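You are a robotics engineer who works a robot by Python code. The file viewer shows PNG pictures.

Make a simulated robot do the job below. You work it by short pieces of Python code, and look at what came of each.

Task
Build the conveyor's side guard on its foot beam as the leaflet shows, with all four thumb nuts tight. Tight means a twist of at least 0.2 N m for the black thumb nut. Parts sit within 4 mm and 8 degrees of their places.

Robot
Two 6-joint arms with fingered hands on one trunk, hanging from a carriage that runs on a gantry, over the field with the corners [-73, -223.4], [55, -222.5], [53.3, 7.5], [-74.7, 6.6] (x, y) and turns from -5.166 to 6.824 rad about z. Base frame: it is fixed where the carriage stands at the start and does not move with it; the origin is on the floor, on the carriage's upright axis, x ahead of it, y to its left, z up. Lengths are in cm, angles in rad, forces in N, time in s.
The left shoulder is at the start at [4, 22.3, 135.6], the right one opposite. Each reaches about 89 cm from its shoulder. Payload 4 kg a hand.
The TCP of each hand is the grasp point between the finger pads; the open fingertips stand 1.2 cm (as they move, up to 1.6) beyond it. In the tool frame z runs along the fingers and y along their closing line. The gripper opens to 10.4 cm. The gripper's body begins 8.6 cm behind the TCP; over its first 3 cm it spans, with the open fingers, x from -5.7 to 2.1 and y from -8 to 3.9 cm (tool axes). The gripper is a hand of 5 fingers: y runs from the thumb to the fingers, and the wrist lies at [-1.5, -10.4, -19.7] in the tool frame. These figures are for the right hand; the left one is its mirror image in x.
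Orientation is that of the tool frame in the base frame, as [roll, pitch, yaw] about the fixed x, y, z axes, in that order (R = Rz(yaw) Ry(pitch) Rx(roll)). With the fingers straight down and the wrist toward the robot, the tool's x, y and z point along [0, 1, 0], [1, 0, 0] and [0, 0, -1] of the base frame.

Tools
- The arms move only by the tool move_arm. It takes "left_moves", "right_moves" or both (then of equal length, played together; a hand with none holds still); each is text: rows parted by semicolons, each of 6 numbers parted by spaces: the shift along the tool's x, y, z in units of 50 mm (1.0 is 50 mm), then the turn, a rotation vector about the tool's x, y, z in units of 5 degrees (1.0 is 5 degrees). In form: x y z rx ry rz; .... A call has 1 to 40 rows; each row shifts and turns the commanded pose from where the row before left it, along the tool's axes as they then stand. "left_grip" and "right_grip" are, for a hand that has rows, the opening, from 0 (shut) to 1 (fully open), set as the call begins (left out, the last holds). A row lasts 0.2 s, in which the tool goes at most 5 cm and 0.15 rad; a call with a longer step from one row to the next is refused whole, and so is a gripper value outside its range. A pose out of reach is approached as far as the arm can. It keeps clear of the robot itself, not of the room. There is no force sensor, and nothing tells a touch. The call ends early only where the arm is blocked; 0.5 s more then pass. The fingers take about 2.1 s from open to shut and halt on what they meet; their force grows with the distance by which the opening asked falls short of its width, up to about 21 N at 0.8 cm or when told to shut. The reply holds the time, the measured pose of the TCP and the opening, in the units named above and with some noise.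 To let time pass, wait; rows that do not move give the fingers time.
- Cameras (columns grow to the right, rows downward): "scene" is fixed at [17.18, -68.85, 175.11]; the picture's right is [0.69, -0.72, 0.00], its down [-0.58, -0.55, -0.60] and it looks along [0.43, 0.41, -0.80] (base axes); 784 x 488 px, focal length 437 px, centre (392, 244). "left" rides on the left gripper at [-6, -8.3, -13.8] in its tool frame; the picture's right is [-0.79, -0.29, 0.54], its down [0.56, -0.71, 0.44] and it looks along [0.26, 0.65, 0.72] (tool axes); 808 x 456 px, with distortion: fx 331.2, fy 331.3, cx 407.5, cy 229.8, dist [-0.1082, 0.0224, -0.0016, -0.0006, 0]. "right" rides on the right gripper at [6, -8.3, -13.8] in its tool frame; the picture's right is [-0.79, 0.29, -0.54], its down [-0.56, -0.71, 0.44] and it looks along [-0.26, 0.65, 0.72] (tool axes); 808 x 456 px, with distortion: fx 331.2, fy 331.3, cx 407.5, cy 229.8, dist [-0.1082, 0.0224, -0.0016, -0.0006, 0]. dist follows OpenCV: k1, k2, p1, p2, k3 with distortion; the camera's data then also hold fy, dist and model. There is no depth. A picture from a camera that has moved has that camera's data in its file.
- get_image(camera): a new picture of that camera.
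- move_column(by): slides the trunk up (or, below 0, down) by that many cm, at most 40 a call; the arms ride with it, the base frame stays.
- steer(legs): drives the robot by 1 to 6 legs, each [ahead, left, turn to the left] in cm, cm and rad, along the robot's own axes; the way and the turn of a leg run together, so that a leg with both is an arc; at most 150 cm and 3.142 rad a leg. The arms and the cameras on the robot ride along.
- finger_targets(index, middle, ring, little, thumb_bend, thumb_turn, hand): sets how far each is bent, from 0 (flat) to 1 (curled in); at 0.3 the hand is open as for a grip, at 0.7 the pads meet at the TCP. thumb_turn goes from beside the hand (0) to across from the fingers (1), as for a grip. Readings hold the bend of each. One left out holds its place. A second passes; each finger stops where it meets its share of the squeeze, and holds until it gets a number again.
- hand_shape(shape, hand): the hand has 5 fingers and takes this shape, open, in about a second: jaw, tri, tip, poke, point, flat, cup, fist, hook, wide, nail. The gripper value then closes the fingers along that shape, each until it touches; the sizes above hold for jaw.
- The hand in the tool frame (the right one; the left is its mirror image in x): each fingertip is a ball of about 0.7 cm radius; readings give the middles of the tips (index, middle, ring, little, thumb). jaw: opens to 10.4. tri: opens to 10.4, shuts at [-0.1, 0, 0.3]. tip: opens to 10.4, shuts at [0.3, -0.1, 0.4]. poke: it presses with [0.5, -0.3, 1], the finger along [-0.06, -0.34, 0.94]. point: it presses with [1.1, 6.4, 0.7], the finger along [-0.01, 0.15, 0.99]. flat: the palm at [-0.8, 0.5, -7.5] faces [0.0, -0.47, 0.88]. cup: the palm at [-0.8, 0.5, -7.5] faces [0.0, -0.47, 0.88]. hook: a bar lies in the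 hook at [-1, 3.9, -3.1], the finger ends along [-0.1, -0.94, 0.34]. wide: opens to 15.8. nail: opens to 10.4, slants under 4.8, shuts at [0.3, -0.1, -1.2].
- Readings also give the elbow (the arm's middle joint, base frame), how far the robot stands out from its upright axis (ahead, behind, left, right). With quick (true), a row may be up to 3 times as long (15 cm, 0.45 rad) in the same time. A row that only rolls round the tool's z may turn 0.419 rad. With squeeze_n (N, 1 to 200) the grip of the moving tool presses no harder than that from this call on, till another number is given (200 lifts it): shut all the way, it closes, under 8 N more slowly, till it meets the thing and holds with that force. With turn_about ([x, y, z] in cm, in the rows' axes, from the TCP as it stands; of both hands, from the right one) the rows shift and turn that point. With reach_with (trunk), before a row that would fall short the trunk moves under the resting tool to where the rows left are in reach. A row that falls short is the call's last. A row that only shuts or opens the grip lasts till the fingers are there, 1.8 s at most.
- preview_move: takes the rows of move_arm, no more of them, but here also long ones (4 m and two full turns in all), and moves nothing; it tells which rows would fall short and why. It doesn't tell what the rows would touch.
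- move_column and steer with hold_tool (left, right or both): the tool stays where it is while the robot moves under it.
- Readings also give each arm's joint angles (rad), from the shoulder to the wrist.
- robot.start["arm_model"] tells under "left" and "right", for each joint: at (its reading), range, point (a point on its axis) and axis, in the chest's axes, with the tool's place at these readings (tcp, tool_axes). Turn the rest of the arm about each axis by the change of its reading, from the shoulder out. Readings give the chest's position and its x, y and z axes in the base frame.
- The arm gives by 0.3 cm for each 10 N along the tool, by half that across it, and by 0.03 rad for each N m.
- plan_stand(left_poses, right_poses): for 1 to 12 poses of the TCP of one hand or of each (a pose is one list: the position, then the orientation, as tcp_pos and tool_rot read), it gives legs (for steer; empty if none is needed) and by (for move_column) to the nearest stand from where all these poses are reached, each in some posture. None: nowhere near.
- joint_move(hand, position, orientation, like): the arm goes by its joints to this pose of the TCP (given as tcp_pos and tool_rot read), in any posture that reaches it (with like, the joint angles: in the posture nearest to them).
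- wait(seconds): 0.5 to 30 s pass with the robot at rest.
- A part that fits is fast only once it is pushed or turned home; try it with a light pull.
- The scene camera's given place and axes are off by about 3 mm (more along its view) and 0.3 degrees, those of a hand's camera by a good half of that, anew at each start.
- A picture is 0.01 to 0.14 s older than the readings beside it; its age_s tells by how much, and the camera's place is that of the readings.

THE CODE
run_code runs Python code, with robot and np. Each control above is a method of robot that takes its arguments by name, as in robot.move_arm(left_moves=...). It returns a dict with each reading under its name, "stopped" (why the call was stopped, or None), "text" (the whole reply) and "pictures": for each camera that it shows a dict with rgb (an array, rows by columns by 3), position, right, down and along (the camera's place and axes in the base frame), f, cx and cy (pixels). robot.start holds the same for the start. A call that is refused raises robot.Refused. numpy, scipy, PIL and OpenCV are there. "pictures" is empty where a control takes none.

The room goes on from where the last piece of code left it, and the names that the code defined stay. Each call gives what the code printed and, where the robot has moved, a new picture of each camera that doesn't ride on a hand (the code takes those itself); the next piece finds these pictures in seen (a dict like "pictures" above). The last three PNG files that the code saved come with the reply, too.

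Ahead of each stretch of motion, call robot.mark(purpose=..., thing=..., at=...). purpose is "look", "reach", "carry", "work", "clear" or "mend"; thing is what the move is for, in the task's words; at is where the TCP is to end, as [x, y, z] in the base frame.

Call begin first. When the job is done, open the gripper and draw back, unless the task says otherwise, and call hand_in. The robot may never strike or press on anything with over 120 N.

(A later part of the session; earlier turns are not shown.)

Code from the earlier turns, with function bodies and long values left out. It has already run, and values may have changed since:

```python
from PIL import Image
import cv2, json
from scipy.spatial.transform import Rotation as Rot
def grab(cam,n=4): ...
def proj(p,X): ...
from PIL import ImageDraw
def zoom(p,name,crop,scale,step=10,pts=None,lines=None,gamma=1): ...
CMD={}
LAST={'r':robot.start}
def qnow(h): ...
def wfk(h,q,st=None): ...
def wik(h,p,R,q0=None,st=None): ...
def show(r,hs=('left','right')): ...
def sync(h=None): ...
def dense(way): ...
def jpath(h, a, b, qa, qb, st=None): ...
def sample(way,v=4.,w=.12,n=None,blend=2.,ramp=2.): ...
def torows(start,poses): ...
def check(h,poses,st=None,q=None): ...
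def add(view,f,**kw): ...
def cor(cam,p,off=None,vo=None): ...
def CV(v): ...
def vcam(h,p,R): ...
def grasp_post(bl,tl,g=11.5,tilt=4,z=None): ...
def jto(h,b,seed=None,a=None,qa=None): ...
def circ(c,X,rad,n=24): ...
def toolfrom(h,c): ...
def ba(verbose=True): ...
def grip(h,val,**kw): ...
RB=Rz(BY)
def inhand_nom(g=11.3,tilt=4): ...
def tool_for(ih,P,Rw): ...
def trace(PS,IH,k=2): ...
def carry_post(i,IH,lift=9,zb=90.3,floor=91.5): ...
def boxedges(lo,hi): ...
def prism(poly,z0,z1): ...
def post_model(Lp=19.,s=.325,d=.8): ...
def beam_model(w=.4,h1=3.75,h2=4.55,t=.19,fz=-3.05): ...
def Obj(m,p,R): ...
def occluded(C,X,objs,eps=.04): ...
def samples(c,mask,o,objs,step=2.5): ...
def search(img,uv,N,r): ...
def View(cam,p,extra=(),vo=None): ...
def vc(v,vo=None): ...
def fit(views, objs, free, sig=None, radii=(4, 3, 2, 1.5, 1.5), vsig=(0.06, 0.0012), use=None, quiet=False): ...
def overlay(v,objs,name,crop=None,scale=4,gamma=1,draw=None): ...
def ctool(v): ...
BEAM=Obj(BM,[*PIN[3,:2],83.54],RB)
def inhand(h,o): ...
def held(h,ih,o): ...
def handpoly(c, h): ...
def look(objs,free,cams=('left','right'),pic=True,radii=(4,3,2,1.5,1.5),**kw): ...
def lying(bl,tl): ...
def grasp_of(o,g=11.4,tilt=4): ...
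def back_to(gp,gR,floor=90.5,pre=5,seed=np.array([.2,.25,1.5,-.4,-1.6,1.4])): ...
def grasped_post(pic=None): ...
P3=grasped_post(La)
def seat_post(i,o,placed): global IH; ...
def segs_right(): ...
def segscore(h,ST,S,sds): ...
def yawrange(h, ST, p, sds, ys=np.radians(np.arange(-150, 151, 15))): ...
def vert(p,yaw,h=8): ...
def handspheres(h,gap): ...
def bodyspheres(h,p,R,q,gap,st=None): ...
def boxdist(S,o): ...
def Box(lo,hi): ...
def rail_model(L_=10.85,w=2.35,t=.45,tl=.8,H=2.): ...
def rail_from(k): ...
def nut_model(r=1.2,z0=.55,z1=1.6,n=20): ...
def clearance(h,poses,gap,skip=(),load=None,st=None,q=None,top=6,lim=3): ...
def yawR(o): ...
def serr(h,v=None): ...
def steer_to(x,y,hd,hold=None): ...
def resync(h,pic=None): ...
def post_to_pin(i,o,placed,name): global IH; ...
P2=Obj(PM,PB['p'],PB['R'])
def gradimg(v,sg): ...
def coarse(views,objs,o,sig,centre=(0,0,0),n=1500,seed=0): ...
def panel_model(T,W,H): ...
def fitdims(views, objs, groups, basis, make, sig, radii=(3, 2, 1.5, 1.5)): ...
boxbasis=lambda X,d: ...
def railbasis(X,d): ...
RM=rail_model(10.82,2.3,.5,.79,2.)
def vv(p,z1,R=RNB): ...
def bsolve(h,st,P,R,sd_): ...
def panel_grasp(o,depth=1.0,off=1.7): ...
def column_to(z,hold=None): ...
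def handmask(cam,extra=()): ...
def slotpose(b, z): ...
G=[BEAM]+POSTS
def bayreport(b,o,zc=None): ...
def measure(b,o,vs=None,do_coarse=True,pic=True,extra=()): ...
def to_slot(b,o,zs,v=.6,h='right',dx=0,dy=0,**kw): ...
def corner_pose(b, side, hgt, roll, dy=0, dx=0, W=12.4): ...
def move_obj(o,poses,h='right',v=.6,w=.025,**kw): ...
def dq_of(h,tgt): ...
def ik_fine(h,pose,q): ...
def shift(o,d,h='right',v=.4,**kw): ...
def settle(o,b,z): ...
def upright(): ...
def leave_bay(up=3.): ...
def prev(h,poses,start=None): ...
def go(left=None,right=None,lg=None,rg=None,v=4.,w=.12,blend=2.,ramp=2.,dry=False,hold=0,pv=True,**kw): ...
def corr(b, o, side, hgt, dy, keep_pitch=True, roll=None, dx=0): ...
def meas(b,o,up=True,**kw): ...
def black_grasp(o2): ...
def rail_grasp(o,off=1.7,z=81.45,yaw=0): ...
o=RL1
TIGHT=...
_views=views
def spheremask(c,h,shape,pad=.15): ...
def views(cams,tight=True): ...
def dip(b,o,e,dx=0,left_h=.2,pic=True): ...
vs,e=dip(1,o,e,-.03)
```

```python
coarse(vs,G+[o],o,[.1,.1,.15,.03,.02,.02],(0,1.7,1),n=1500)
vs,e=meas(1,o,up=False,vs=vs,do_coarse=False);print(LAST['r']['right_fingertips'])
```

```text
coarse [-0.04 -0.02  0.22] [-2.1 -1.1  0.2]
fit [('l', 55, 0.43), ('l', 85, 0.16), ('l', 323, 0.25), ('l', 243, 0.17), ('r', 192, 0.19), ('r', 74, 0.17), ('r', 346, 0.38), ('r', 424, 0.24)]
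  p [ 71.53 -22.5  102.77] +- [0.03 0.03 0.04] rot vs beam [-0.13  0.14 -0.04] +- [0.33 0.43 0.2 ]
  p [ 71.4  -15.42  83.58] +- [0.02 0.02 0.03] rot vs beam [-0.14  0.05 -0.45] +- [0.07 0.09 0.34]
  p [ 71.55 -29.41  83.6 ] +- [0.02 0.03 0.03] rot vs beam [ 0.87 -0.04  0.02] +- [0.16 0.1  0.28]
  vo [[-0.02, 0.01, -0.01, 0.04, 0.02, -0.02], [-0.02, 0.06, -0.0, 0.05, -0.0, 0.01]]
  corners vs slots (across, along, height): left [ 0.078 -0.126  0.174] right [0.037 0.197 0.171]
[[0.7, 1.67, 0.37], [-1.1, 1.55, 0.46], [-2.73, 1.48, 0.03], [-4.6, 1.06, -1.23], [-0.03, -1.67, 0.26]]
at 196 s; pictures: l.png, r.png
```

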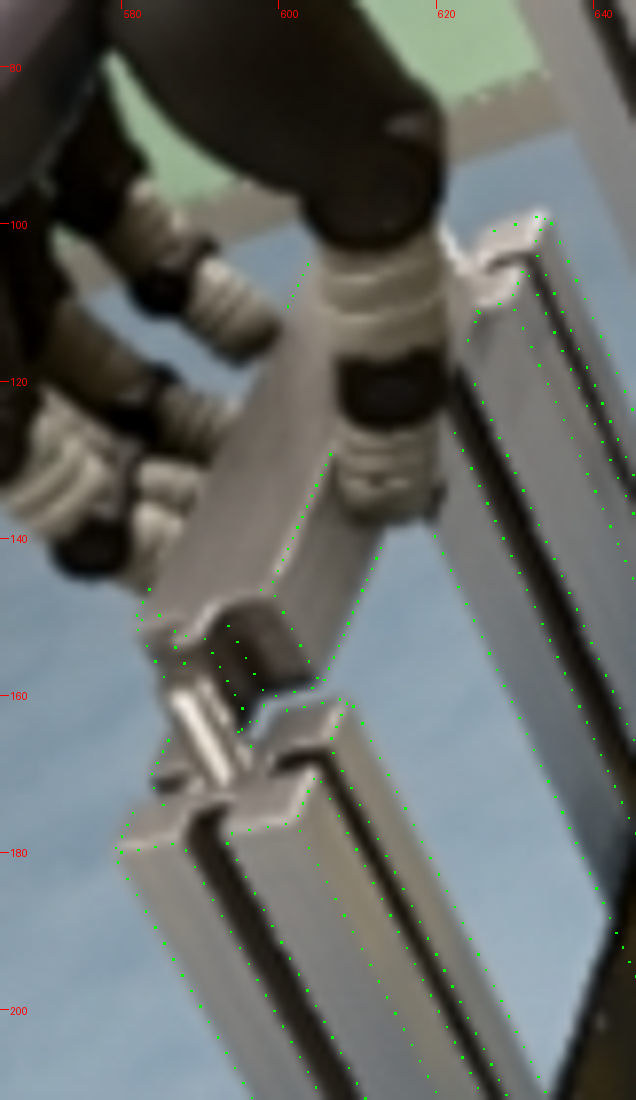

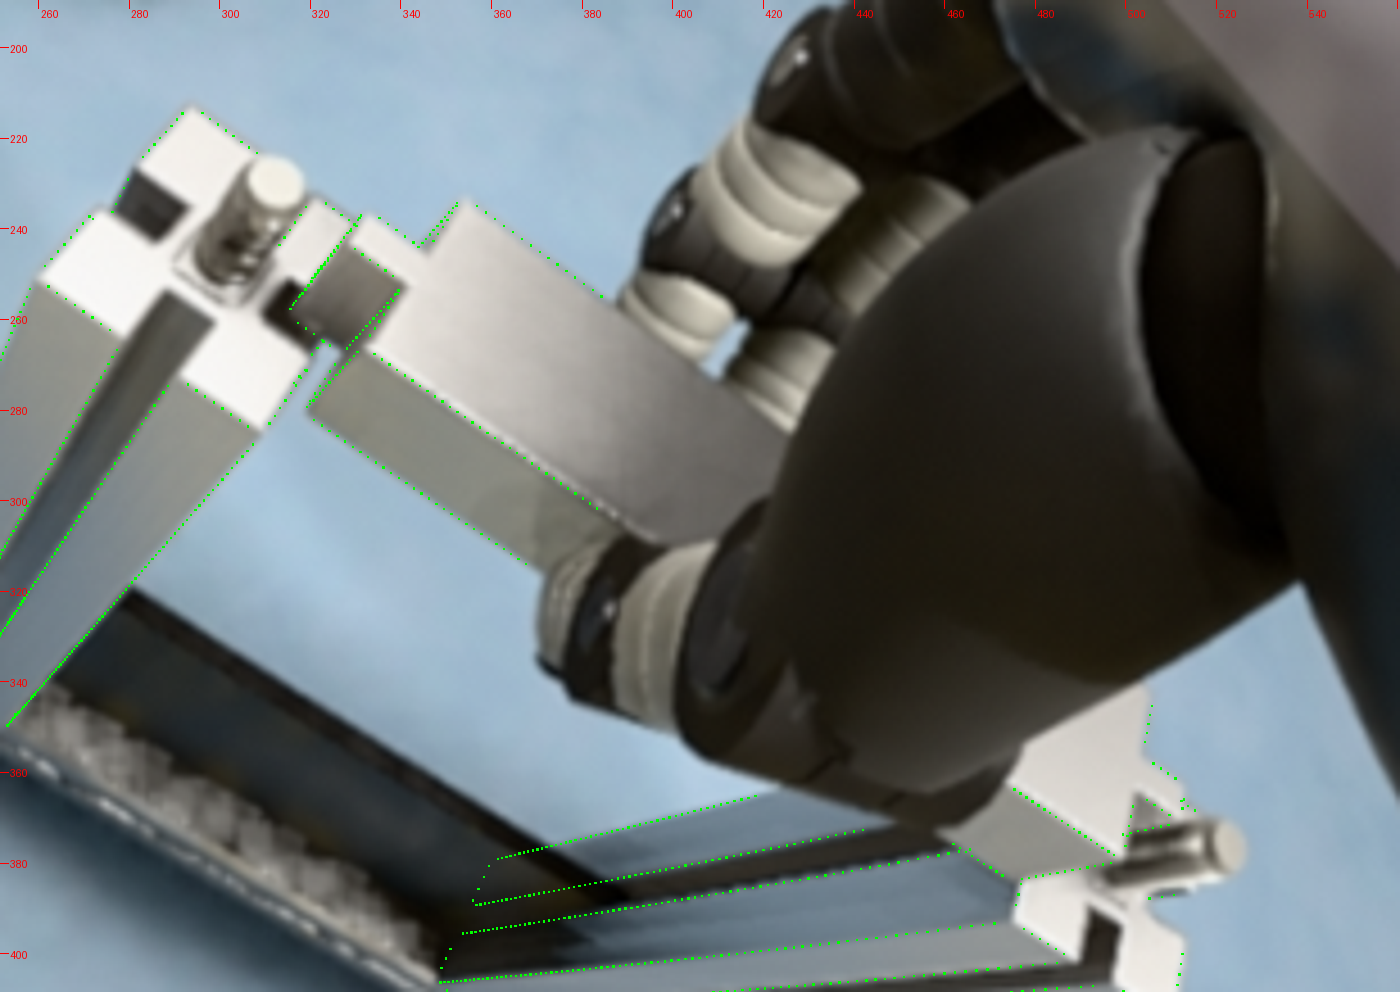

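```python
import copy
vl,vr=vs
save0=(o['p'].copy(),o['R'].copy())
for use in ([vr],):
    o['p'],o['R']=save0[0].copy(),save0[1].copy()
    fit(use,G+[o],[o],use=[o,BEAM,P2,P3],sig=[.5,.5,.5,.1,.1,.1],radii=(2.5,2,1.5,1.2,1.2));bayreport(1,o)
pr=grab('right',8);pl=grab('left',8)
vr2=dict(vr,p=pr);vl2=dict(vl,p=pl)
overlay(vr2,G+[o],'r.png',(285,215,375,295),14,draw=[o,P2,P3]);overlay(vr2,G+[o],'r2.png',(440,335,540,410),13,draw=[o,P2,P3]);overlay(vl2,G+[o],'l.png',(572,95,642,185),14,draw=[o,P2,P3])
```

```text
fit [('r', 190, 0.21), ('r', 74, 0.16), ('r', 346, 0.38), ('r', 423, 0.24)]
  p [ 71.5  -22.49 102.84] +- [0.03 0.02 0.05] rot vs beam [0.64 0.1  0.38] +- [0.44 0.44 0.26]
  vo [[-0.01, 0.06, -0.01, 0.04, -0.0, 0.02]]
  corners vs slots (across, along, height): left [-0.003 -0.115  0.327] right [0.048 0.209 0.156]
at 196 s; pictures: r.png, r2.png, l.png
```

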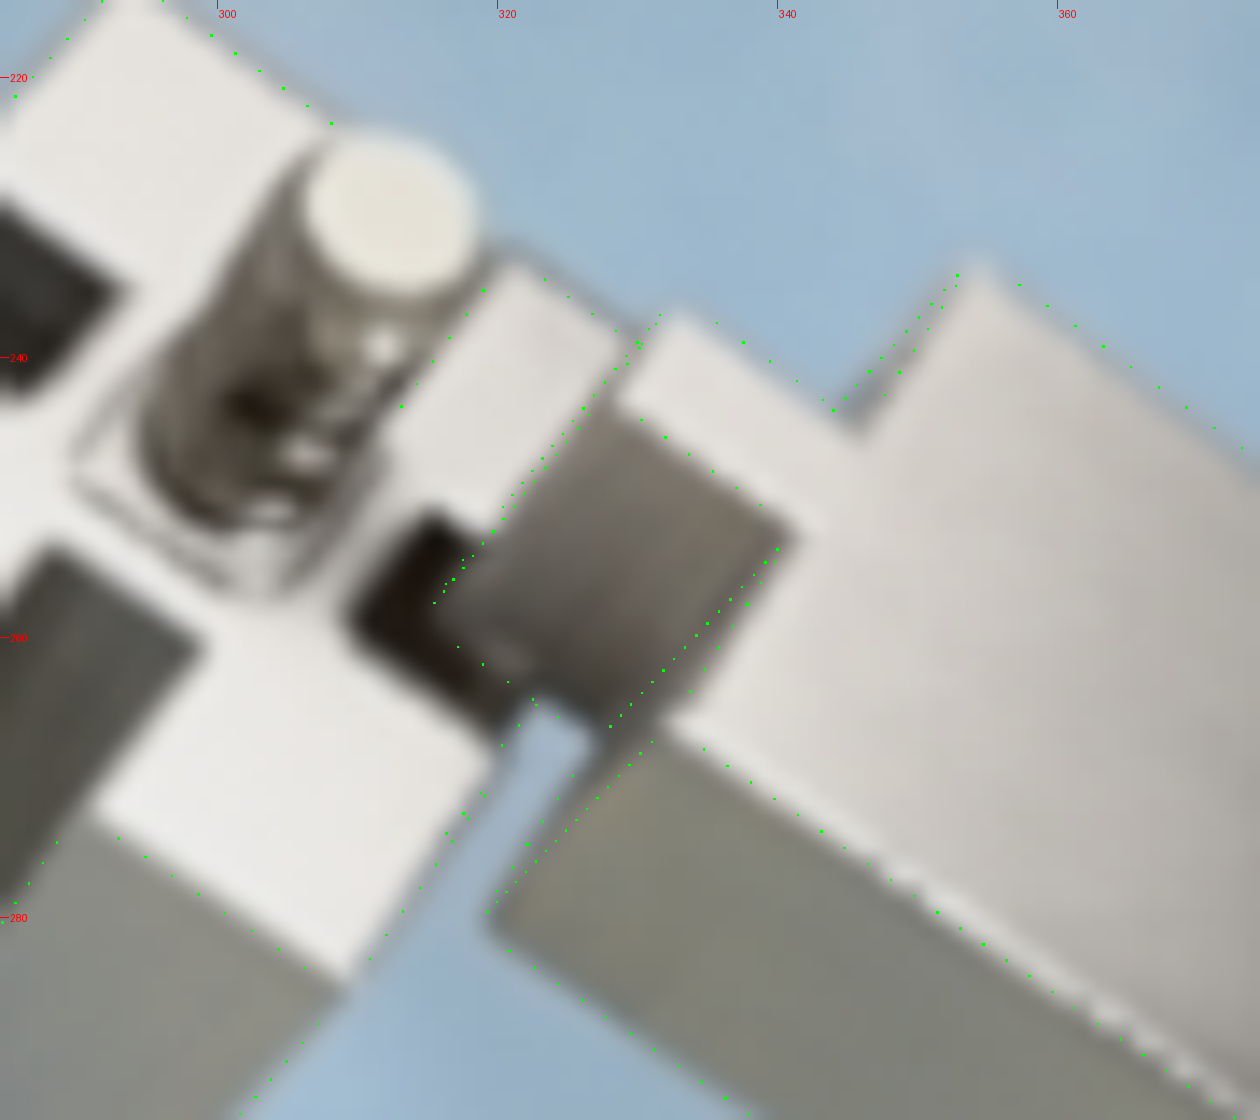

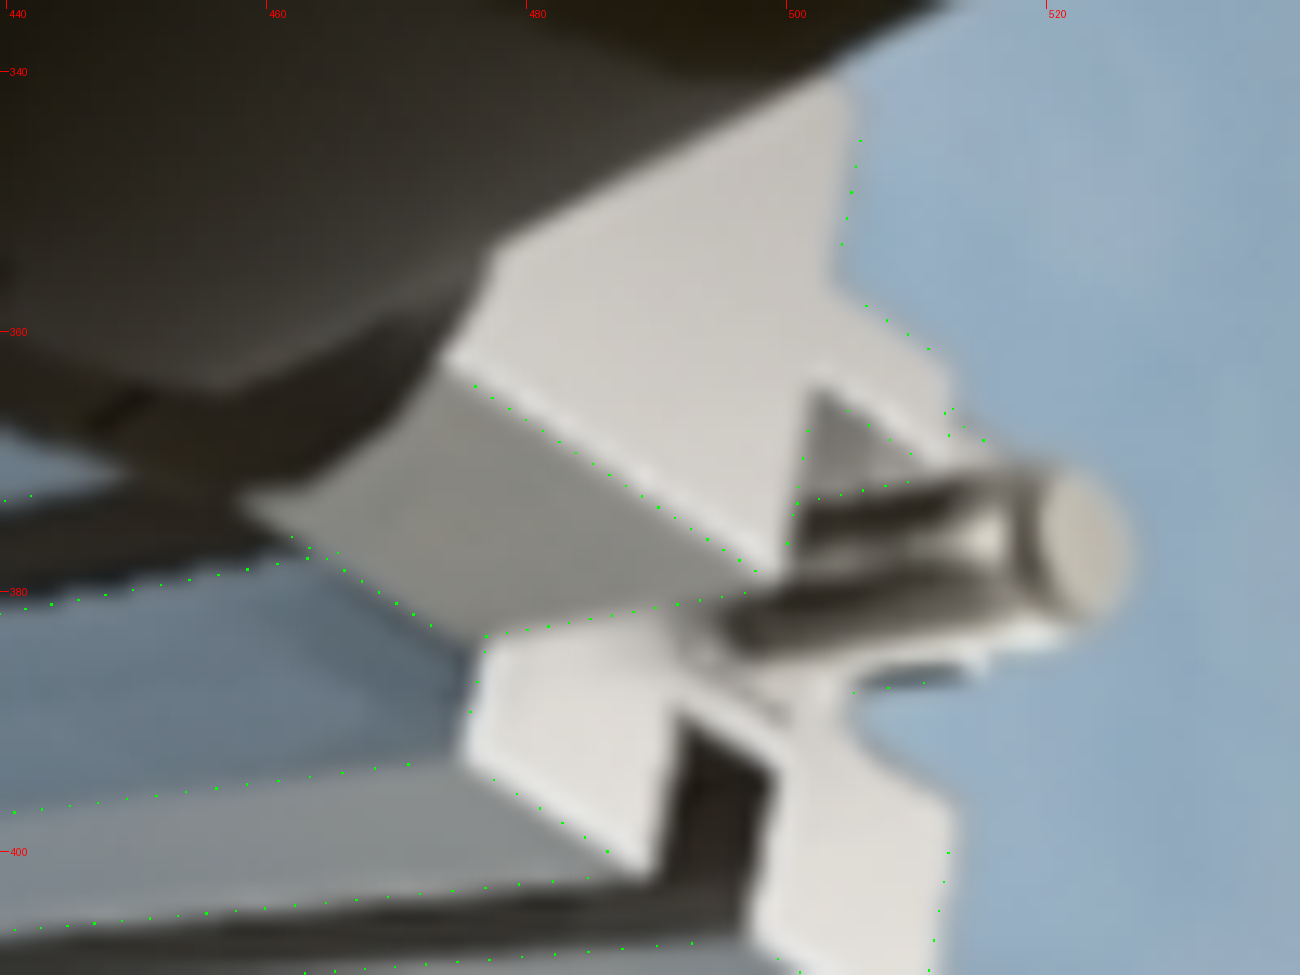

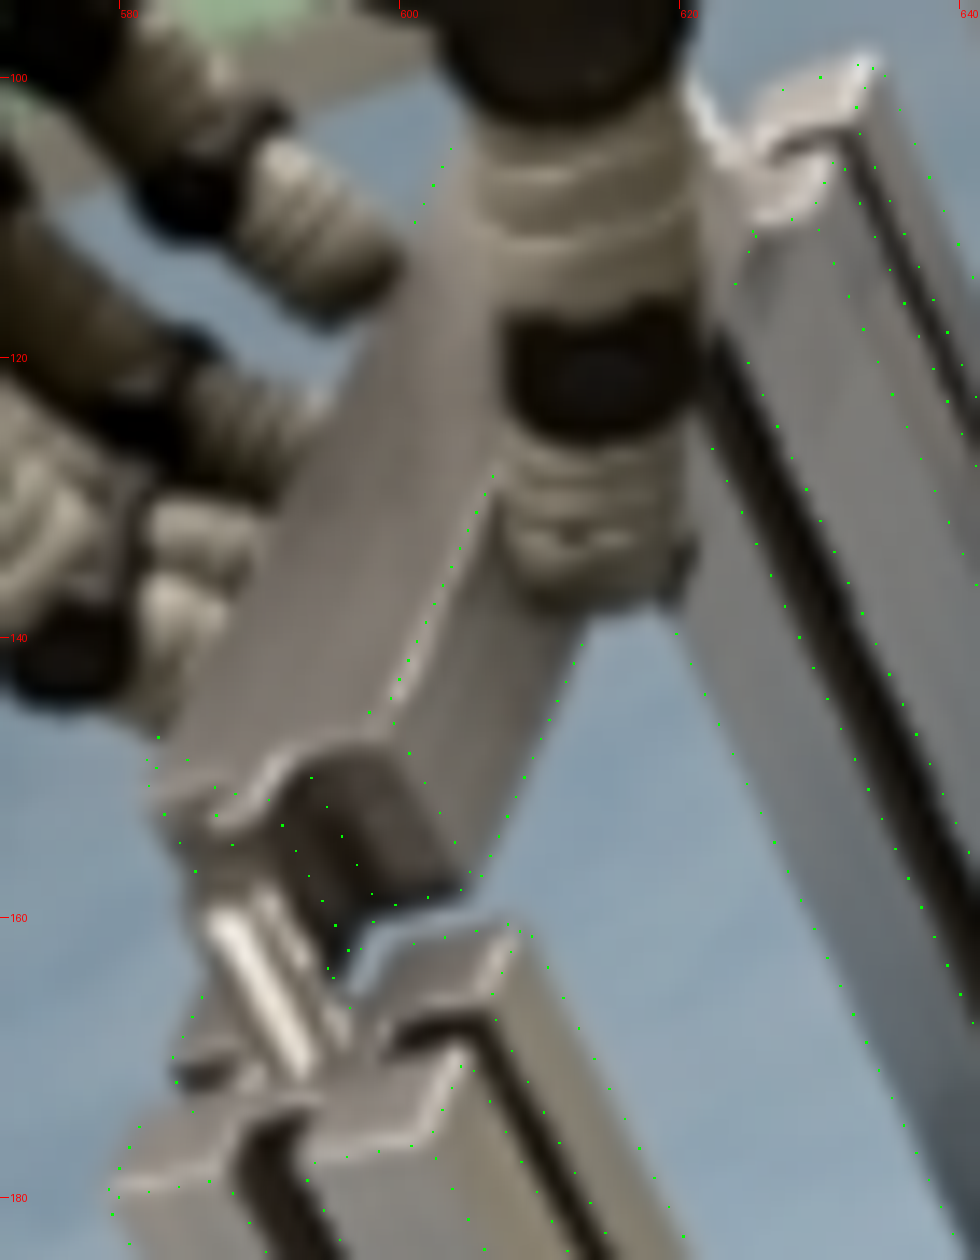

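```python
def lines(v,o,objs,name,crop,scale,gamma=1,extra=()):
    c=vc(v);zoom(v['p'],name,crop,scale,10,gamma=gamma);im=Image.open(name);d=ImageDraw.Draw(im)
    for oo,col in [(o,(0,255,0))]+[(x,(255,0,0)) for x in extra]:
        pts=samples(c,np.zeros_like(v['mask']),oo,objs,.35)[1]
        for u,w_ in pts:
            x=(u-crop[0]+.5)*scale;y=(w_-crop[1]+.5)*scale;d.rectangle([x-.6,y-.6,x+.6,y+.6],fill=col)
    im.save(name)
vl2=dict(vl,p=pl,img=pl['rgb'].astype(float));vr2=dict(vr,p=pr,img=pr['rgb'].astype(float))
o['p'],o['R']=save0[0].copy(),save0[1].copy()
fit([vl2,vr2],G+[o],[o,P2,P3],use=[o,BEAM,P2,P3],sig=[[.5,.5,.5,.1,.1,.1]]+[[.04,.04,.03,.008,.008,.02]]*2,radii=(2,1.5,1.2,1.2));bayreport(1,o)
lines(vl2,o,G+[o],'l.png',(575,135,615,185),24,extra=[P2])
C=vc(vr2)['position'];o_=dict(o);o_['p']=C+(o['p']-C)*1.0115;bayreport(1,o_)
lines(vl2,o_,G+[o_],'l2.png',(575,135,615,185),24,extra=[P2])
zoom(pl,'l3.png',(575,135,615,185),24,10)
```

```text
fit [('l', 56, 0.46), ('l', 85, 0.16), ('l', 321, 0.25), ('l', 244, 0.17), ('r', 192, 0.19), ('r', 74, 0.16), ('r', 348, 0.38), ('r', 419, 0.25)]
  p [ 71.53 -22.5  102.77] +- [0.03 0.03 0.04] rot vs beam [0.03 0.12 0.05] +- [0.33 0.43 0.19]
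  p [ 71.39 -15.42  83.56] +- [0.02 0.02 0.03] rot vs beam [-0.14  0.08 -0.43] +- [0.07 0.09 0.34]
  p [ 71.56 -29.41  83.6 ] +- [0.02 0.03 0.03] rot vs beam [ 0.86 -0.04  0.03] +- [0.16 0.1  0.28]
  vo [[-0.02, 0.01, -0.01, 0.04, 0.02, -0.02], [-0.02, 0.06, 0.0, 0.04, -0.0, 0.01]]
  corners vs slots (across, along, height): left [ 0.059 -0.126  0.213] right [0.043 0.194 0.159]
  corners vs slots (across, along, height): left [ 0.162 -0.199  0.032] right [ 0.145  0.117 -0.021]
at 196 s; pictures: l.png, l2.png, l3.png
```

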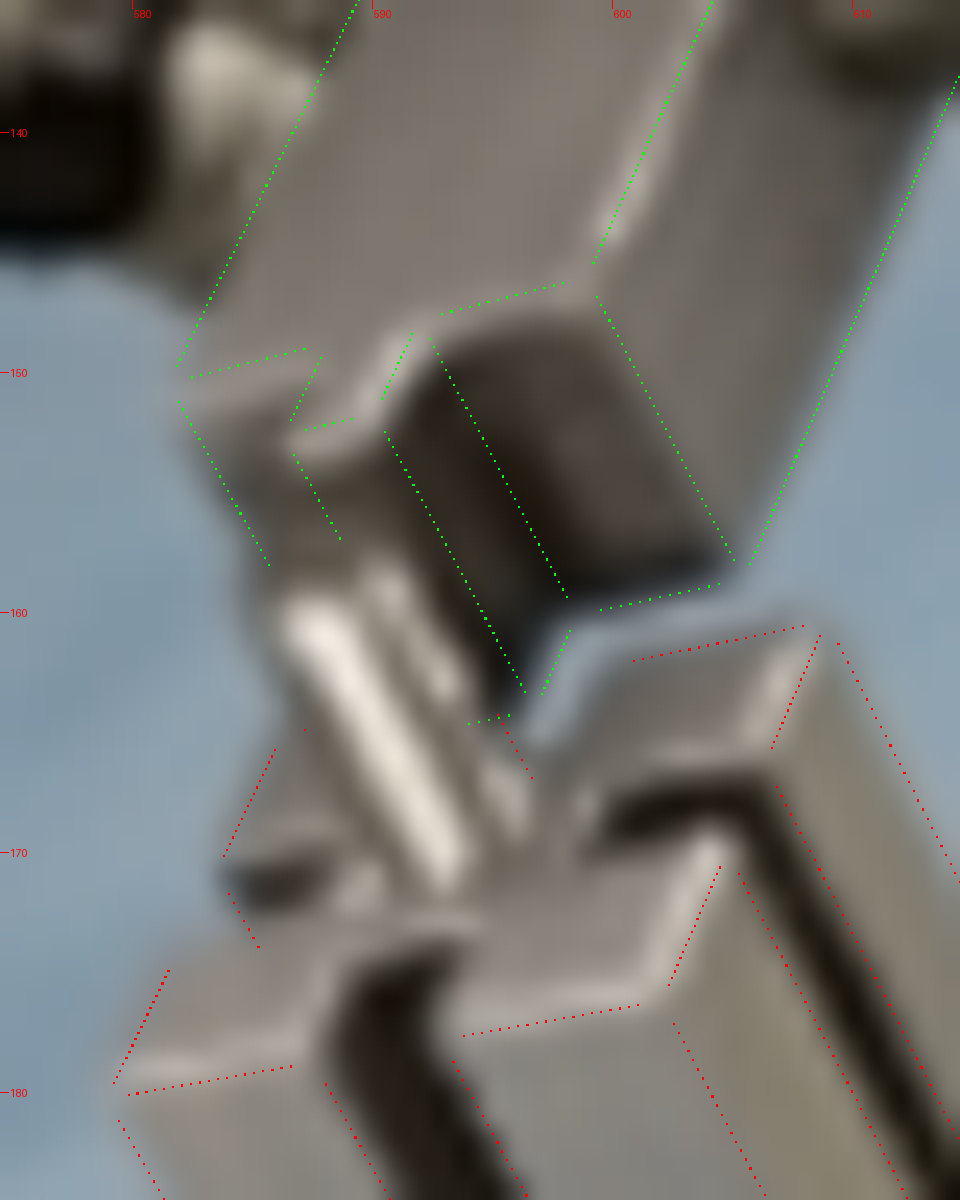

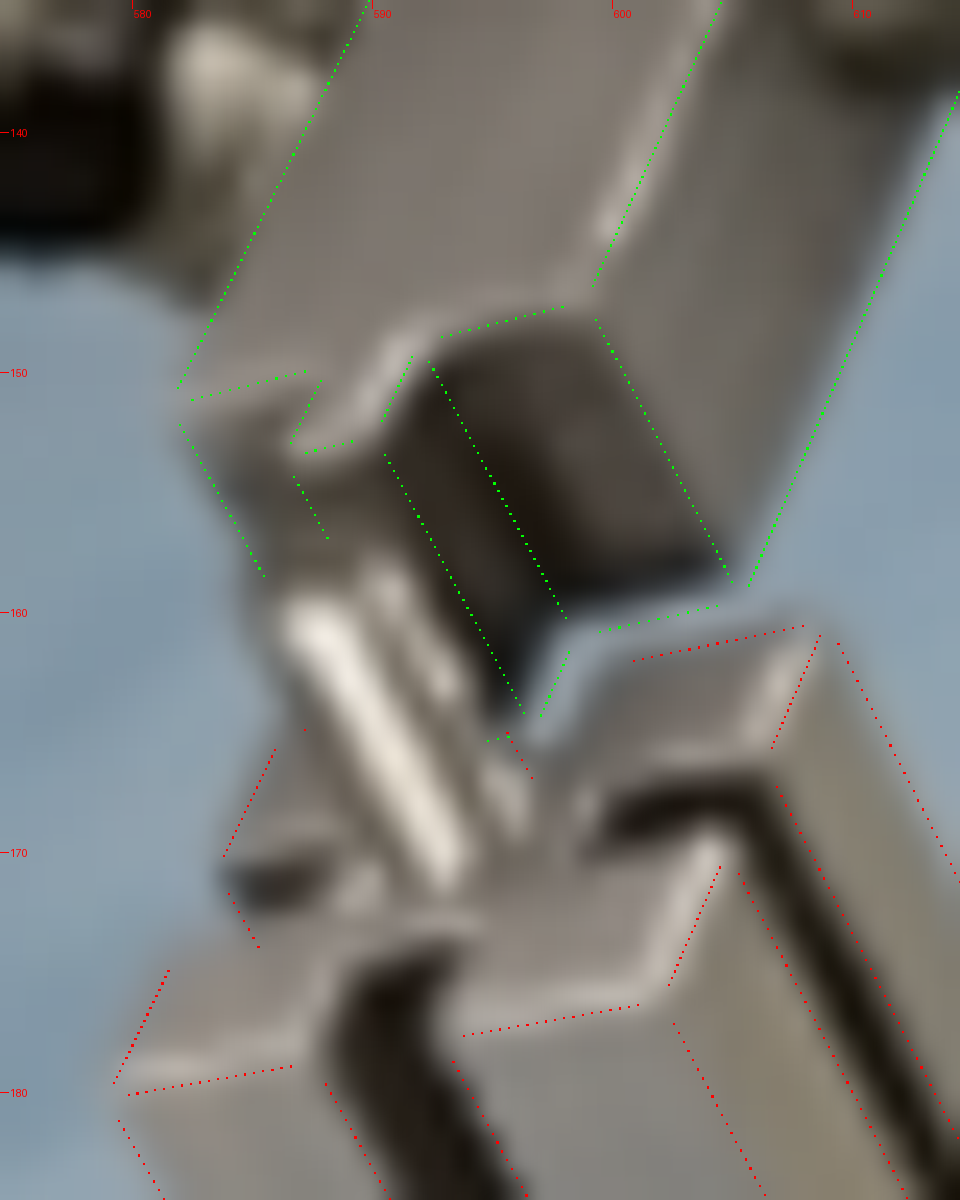

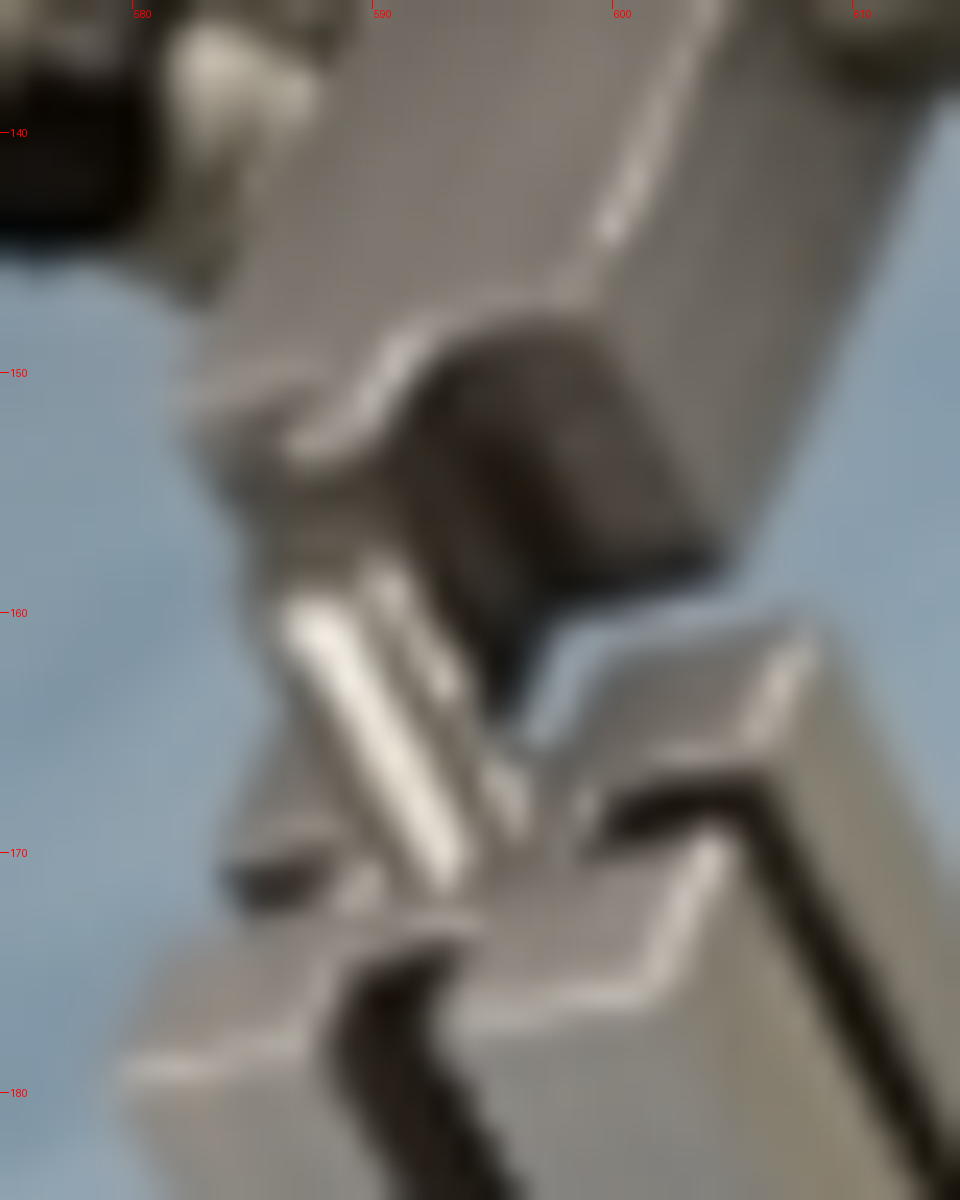

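```python
print([ (np.round(a,2).tolist(),np.round(b,2).tolist()) for a,b in [e[:2] for e in RM['E']]][:40])
def rail_model(W,L,H,T,L2):
    P=[(W/2,L/2),(T/2,L/2),(T/2,L2/2),(-T/2,L2/2),(-T/2,L/2),(-W/2,L/2)];P=P+[(-x,-y) for x,y in P];E=[]
    for i,(a,b) in enumerate(zip(P,P[1:]+P[:1])):
        for z in(0,H): E.append((np.array([*a,z]),np.array([*b,z])))
        E.append((np.array([*a,0.]),np.array([*a,H])))
    return dict(B=[([-W/2,-L/2,0],[W/2,L/2,H]),([-T/2,-L2/2,0],[T/2,L2/2,H])],E=E,dims=np.array([T,L2,H]))
def rbasis(X,d):
    W,L,H,T,L2=d;ax,ay=np.abs(X[:,0]),np.abs(X[:,1]);sx,sy=np.sign(X[:,0]),np.sign(X[:,1]);z=np.zeros(len(X))
    return [np.c_[sx*(np.abs(ax-W/2)<1e-3)/2,z,z],np.c_[z,sy*(np.abs(ay-L/2)<1e-3)/2,z],np.c_[z,z,X[:,2]/H],np.c_[sx*(np.abs(ax-T/2)<1e-3)/2,z,z],np.c_[z,sy*(np.abs(ay-L2/2)<1e-3)/2,z]]
for H0 in (2.0,1.8):
    d=np.array([2.3,10.82,H0,.5,12.4]);o_=dict(o);o_['m']=rail_model(*d)
    fitdims([vl2,vr2],G+[o_],[(d,[o_])],rbasis,rail_model,[.5,.5,.5,.1,.1,.1],radii=(2.5,2,1.5,1.5,1.2,1.2));bayreport(1,o_);print(np.degrees(Rot.from_matrix(RB.T@o_['R']).as_rotvec()).round(2))
lines(vl2,o_,G+[o_],'l.png',(575,135,615,185),24,extra=[P2]);lines(vr2,o_,G+[o_],'r.png',(285,215,375,295),14,extra=[P2]);lines(vr2,o_,G+[o_],'r2.png',(440,335,540,410),13,extra=[P3])
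```

```text
[([-1.15, -5.41, 0.0], [-1.15, -5.41, 2.0]), ([-1.15, -5.41, 0.0], [-0.25, -5.41, 0.0]), ([-1.15, -5.41, 2.0], [-0.25, -5.41, 2.0]), ([-0.25, -5.41, 0.0], [-0.25, -5.41, 2.0]), ([-0.25, -5.41, 0.0], [-0.25, -6.2, 0.0]), ([-0.25, -5.41, 2.0], [-0.25, -6.2, 2.0]), ([-0.25, -6.2, 0.0], [-0.25, -6.2, 2.0]), ([-0.25, -6.2, 0.0], [0.25, -6.2, 0.0]), ([-0.25, -6.2, 2.0], [0.25, -6.2, 2.0]), ([0.25, -6.2, 0.0], [0.25, -6.2, 2.0]), ([0.25, -6.2, 0.0], [0.25, -5.41, 0.0]), ([0.25, -6.2, 2.0], [0.25, -5.41, 2.0]), ([0.25, -5.41, 0.0], [0.25, -5.41, 2.0]), ([0.25, -5.41, 0.0], [1.15, -5.41, 0.0]), ([0.25, -5.41, 2.0], [1.15, -5.41, 2.0]), ([1.15, -5.41, 0.0], [1.15, -5.41, 2.0]), ([1.15, -5.41, 0.0], [1.15, 5.41, 0.0]), ([1.15, -5.41, 2.0], [1.15, 5.41, 2.0]), ([1.15, 5.41, 0.0], [1.15, 5.41, 2.0]), ([1.15, 5.41, 0.0], [0.25, 5.41, 0.0]), ([1.15, 5.41, 2.0], [0.25, 5.41, 2.0]), ([0.25, 5.41, 0.0], [0.25, 5.41, 2.0]), ([0.25, 5.41, 0.0], [0.25, 6.2, 0.0]), ([0.25, 5.41, 2.0], [0.25, 6.2, 2.0]), ([0.25, 6.2, 0.0], [0.25, 6.2, 2.0]), ([0.25, 6.2, 0.0], [-0.25, 6.2, 0.0]), ([0.25, 6.2, 2.0], [-0.25, 6.2, 2.0]), ([-0.25, 6.2, 0.0], [-0.25, 6.2, 2.0]), ([-0.25, 6.2, 0.0], [-0.25, 5.41, 0.0]), ([-0.25, 6.2, 2.0], [-0.25, 5.41, 2.0]), ([-0.25, 5.41, 0.0], [-0.25, 5.41, 2.0]), ([-0.25, 5.41, 0.0], [-1.15, 5.41, 0.0]), ([-0.25, 5.41, 2.0], [-1.15, 5.41, 2.0]), ([-1.15, 5.41, 0.0], [-1.15, 5.41, 2.0]), ([-1.15, 5.41, 0.0], [-1.15, -5.41, 0.0]), ([-1.15, 5.41, 2.0], [-1.15, -5.41, 2.0])]
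[array([ 2.33 , 11.008,  1.897,  0.471, 12.64 ])] [0.031 0.083 0.045 0.029 0.083]
  corners vs slots (across, along, height): left [ 0.1   -0.116  0.115] right [ 0.147 -0.038 -0.017]
[0.4  2.01 0.34]
[array([ 2.33 , 11.013,  1.894,  0.472, 12.631])] [0.031 0.083 0.045 0.03  0.083]
  corners vs slots (across, along, height): left [ 0.098 -0.116  0.118] right [ 0.143 -0.03  -0.01 ]
[0.38 2.06 0.33]
at 196 s; pictures: l.png, r.png, r2.png
```

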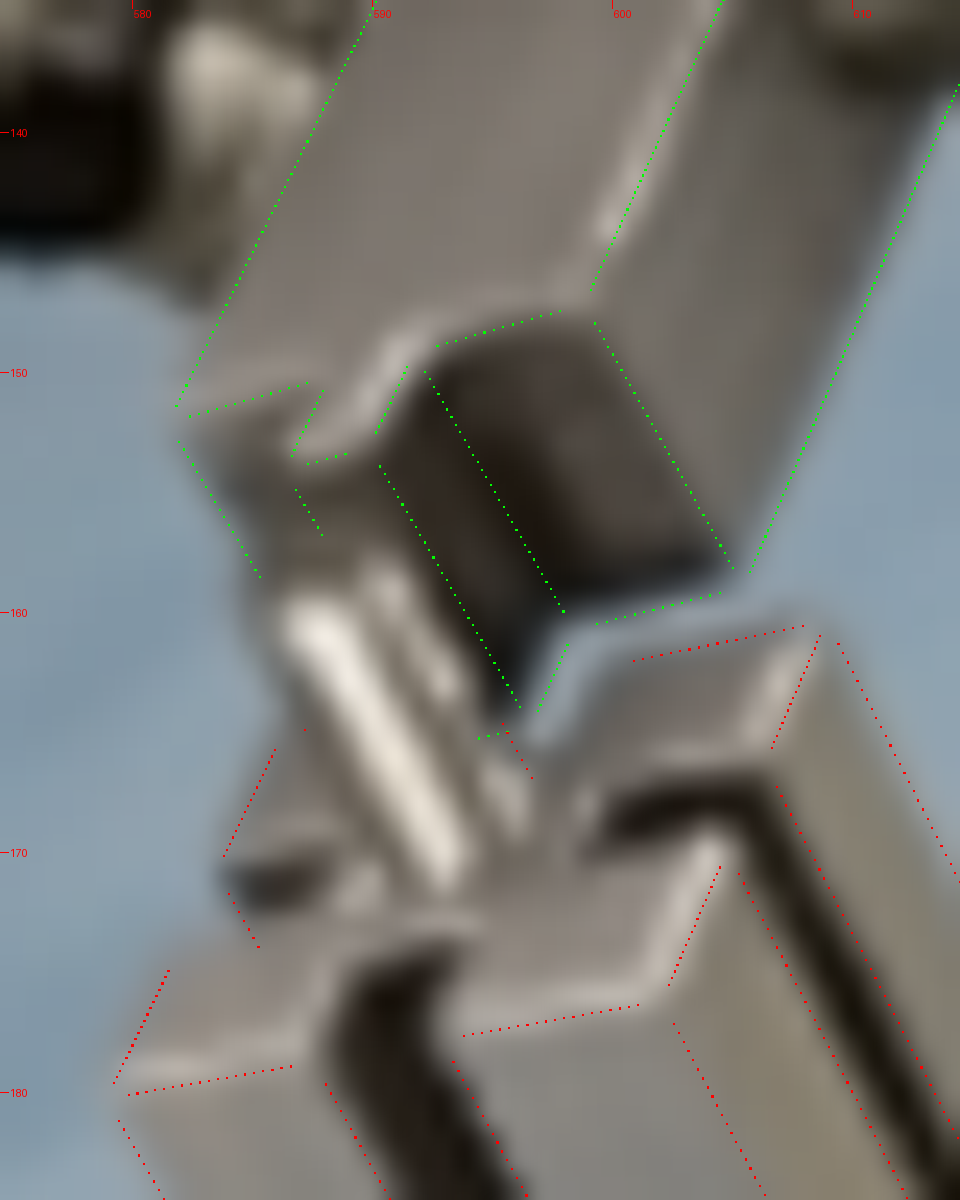

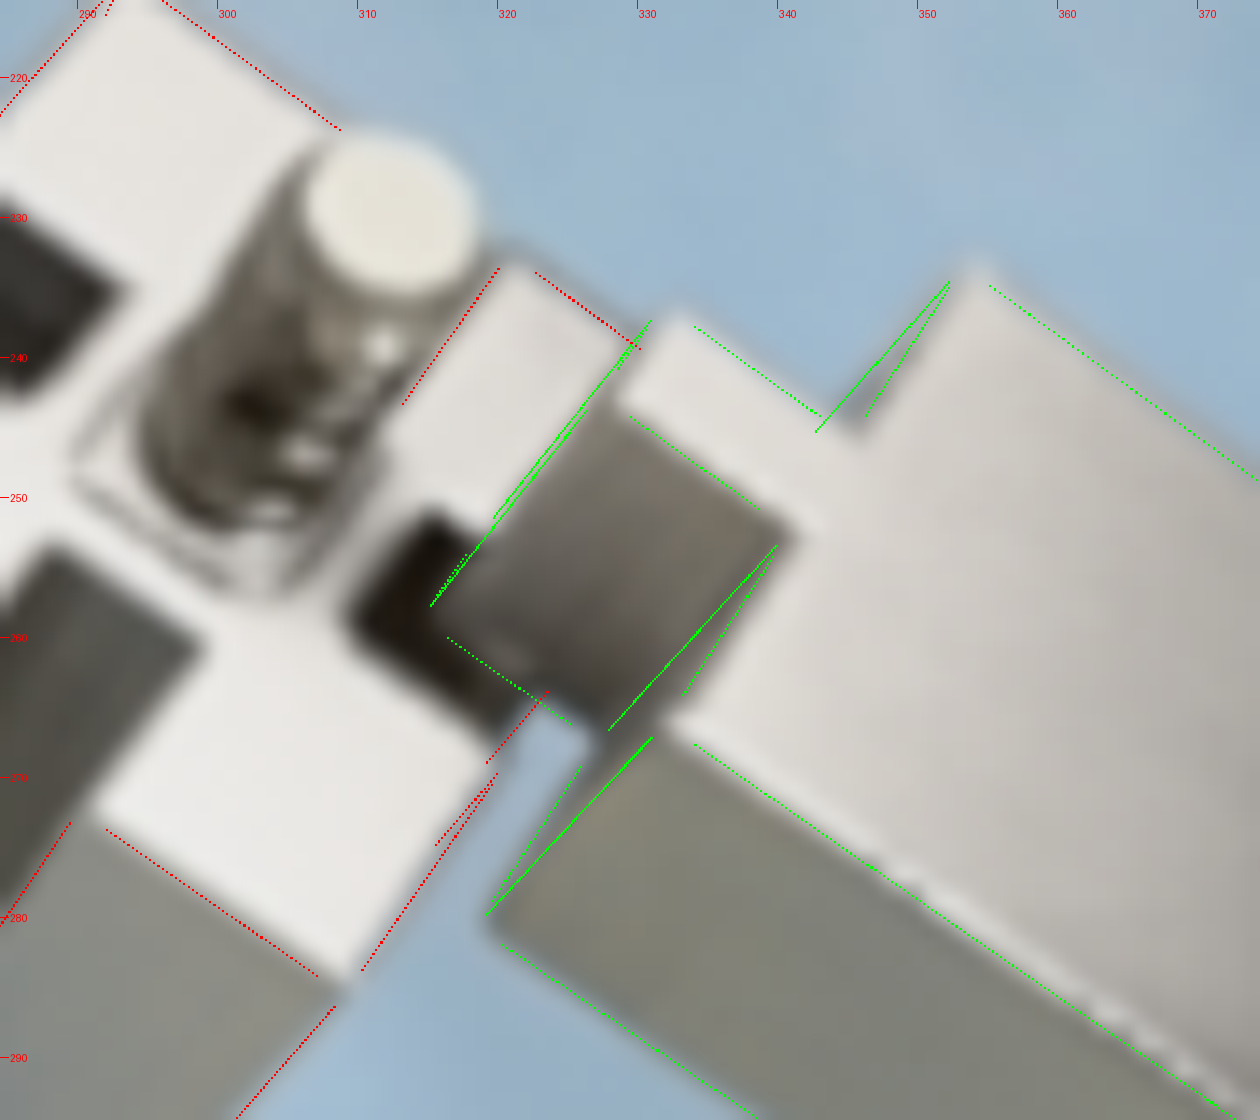

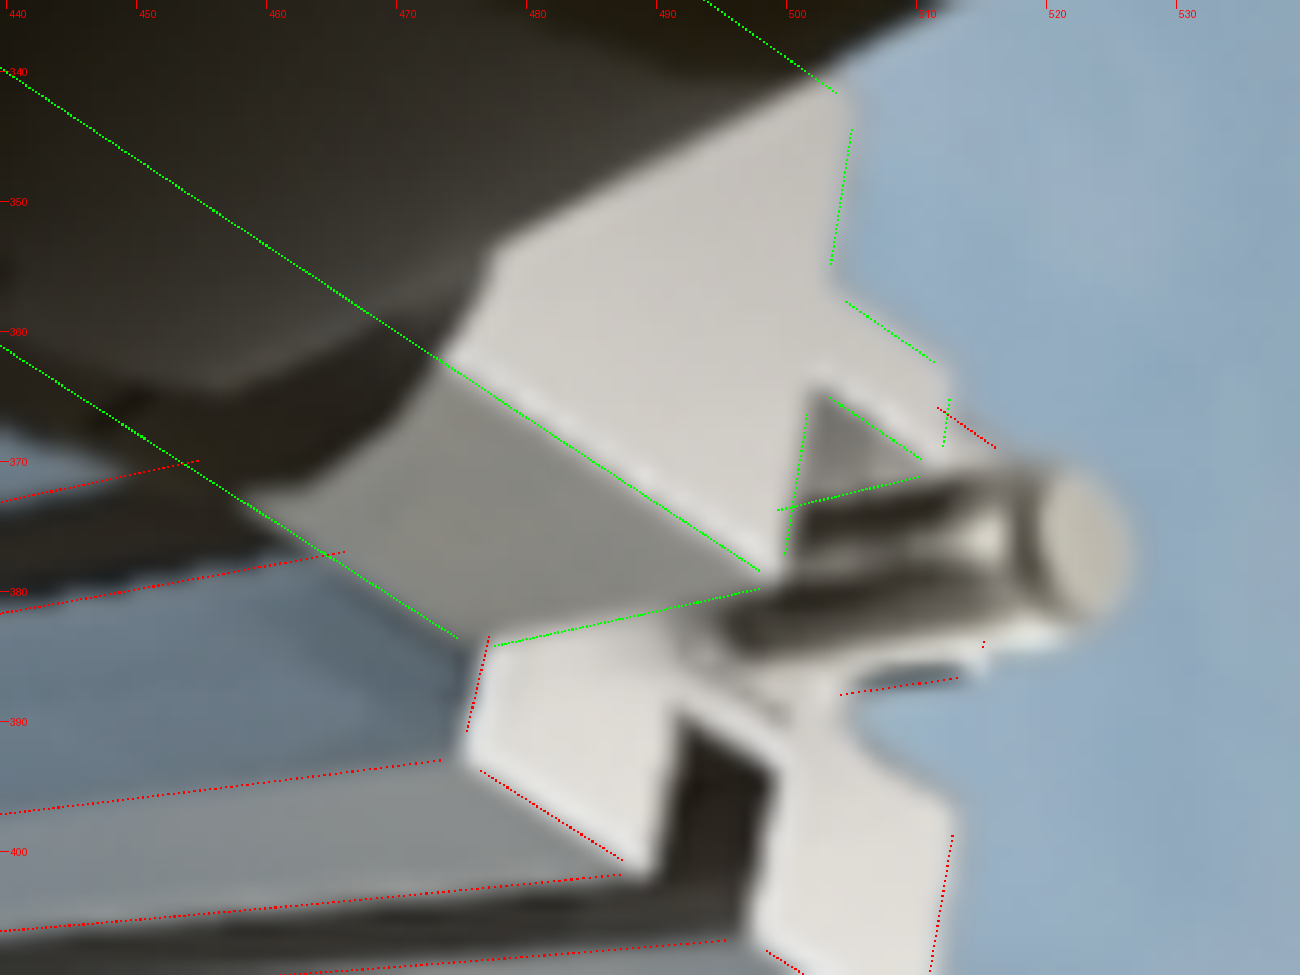

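```python
RD=np.array([2.33,11.0,1.9,.475,12.62]);RM2=rail_model(*RD)
o['m']=RM2;o['p']=o_['p'].copy();o['R']=o_['R'].copy()
robot.mark(purpose='mend',thing='first rail',at=[71.5,-20.7,104.7])
upright();P0=(o['p']+[0,0,.4],o['R'].copy())
c,Rb=slotpose(1,102.6)
def cpose(b,o,hgt,roll,along,dx=0,pitch=0):
    c,Rb=slotpose(b,102.6);W=o['m']['dims'][1];R=Rb@Rot.from_euler('xy',[roll,pitch],degrees=True).as_matrix()
    X=c+Rb@[dx,-6.2+along,hgt];return X+R@[0,W/2,0],R
move_obj(o,[P0,cpose(1,o,.45,3.3,.18,pitch=1),cpose(1,o,.2,3.3,.18,pitch=1)],v=.35)
vs,e=meas(1,o)
```

```text
t 198.0 stopped None stand [  2.94  -21.32    0.576 146.44 ]
  right [ 71.44 -20.5  104.39] [3.12, -0.084, 1.644] gap 1.7 err [ 0.22  0.09 -0.26] rot [-0.3 -0.1 -0. ] q [ 0.3   0.16  1.6  -0.1  -1.28  0.53]
  coarse [-0.12  0.03 -0.21] [0.9 0.2 0. ]
fit [('l', 66, 0.34), ('l', 85, 0.16), ('l', 322, 0.27), ('l', 238, 0.17), ('r', 195, 0.17), ('r', 77, 0.17), ('r', 329, 0.41), ('r', 403, 0.3)]
  p [ 71.39 -22.04 103.02] +- [0.03 0.03 0.04] rot vs beam [6.86 0.75 1.47] +- [0.29 0.46 0.18]
  p [ 71.4  -15.41  83.59] +- [0.02 0.02 0.03] rot vs beam [-0.07  0.07 -0.21] +- [0.07 0.09 0.37]
  p [ 71.53 -29.4   83.59] +- [0.03 0.03 0.03] rot vs beam [0.23 0.08 0.18] +- [0.15 0.1  0.29]
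  vo [[-0.04, 0.02, -0.01, 0.03, 0.01, -0.03], [-0.0, -0.02, 0.06, -0.06, -0.03, -0.01]]
  corners vs slots (across, along, height): left [-0.239  0.405  1.185] right [ 0.048  0.371 -0.329]
at 198 s; pictures: scene, l.png, r.png
```

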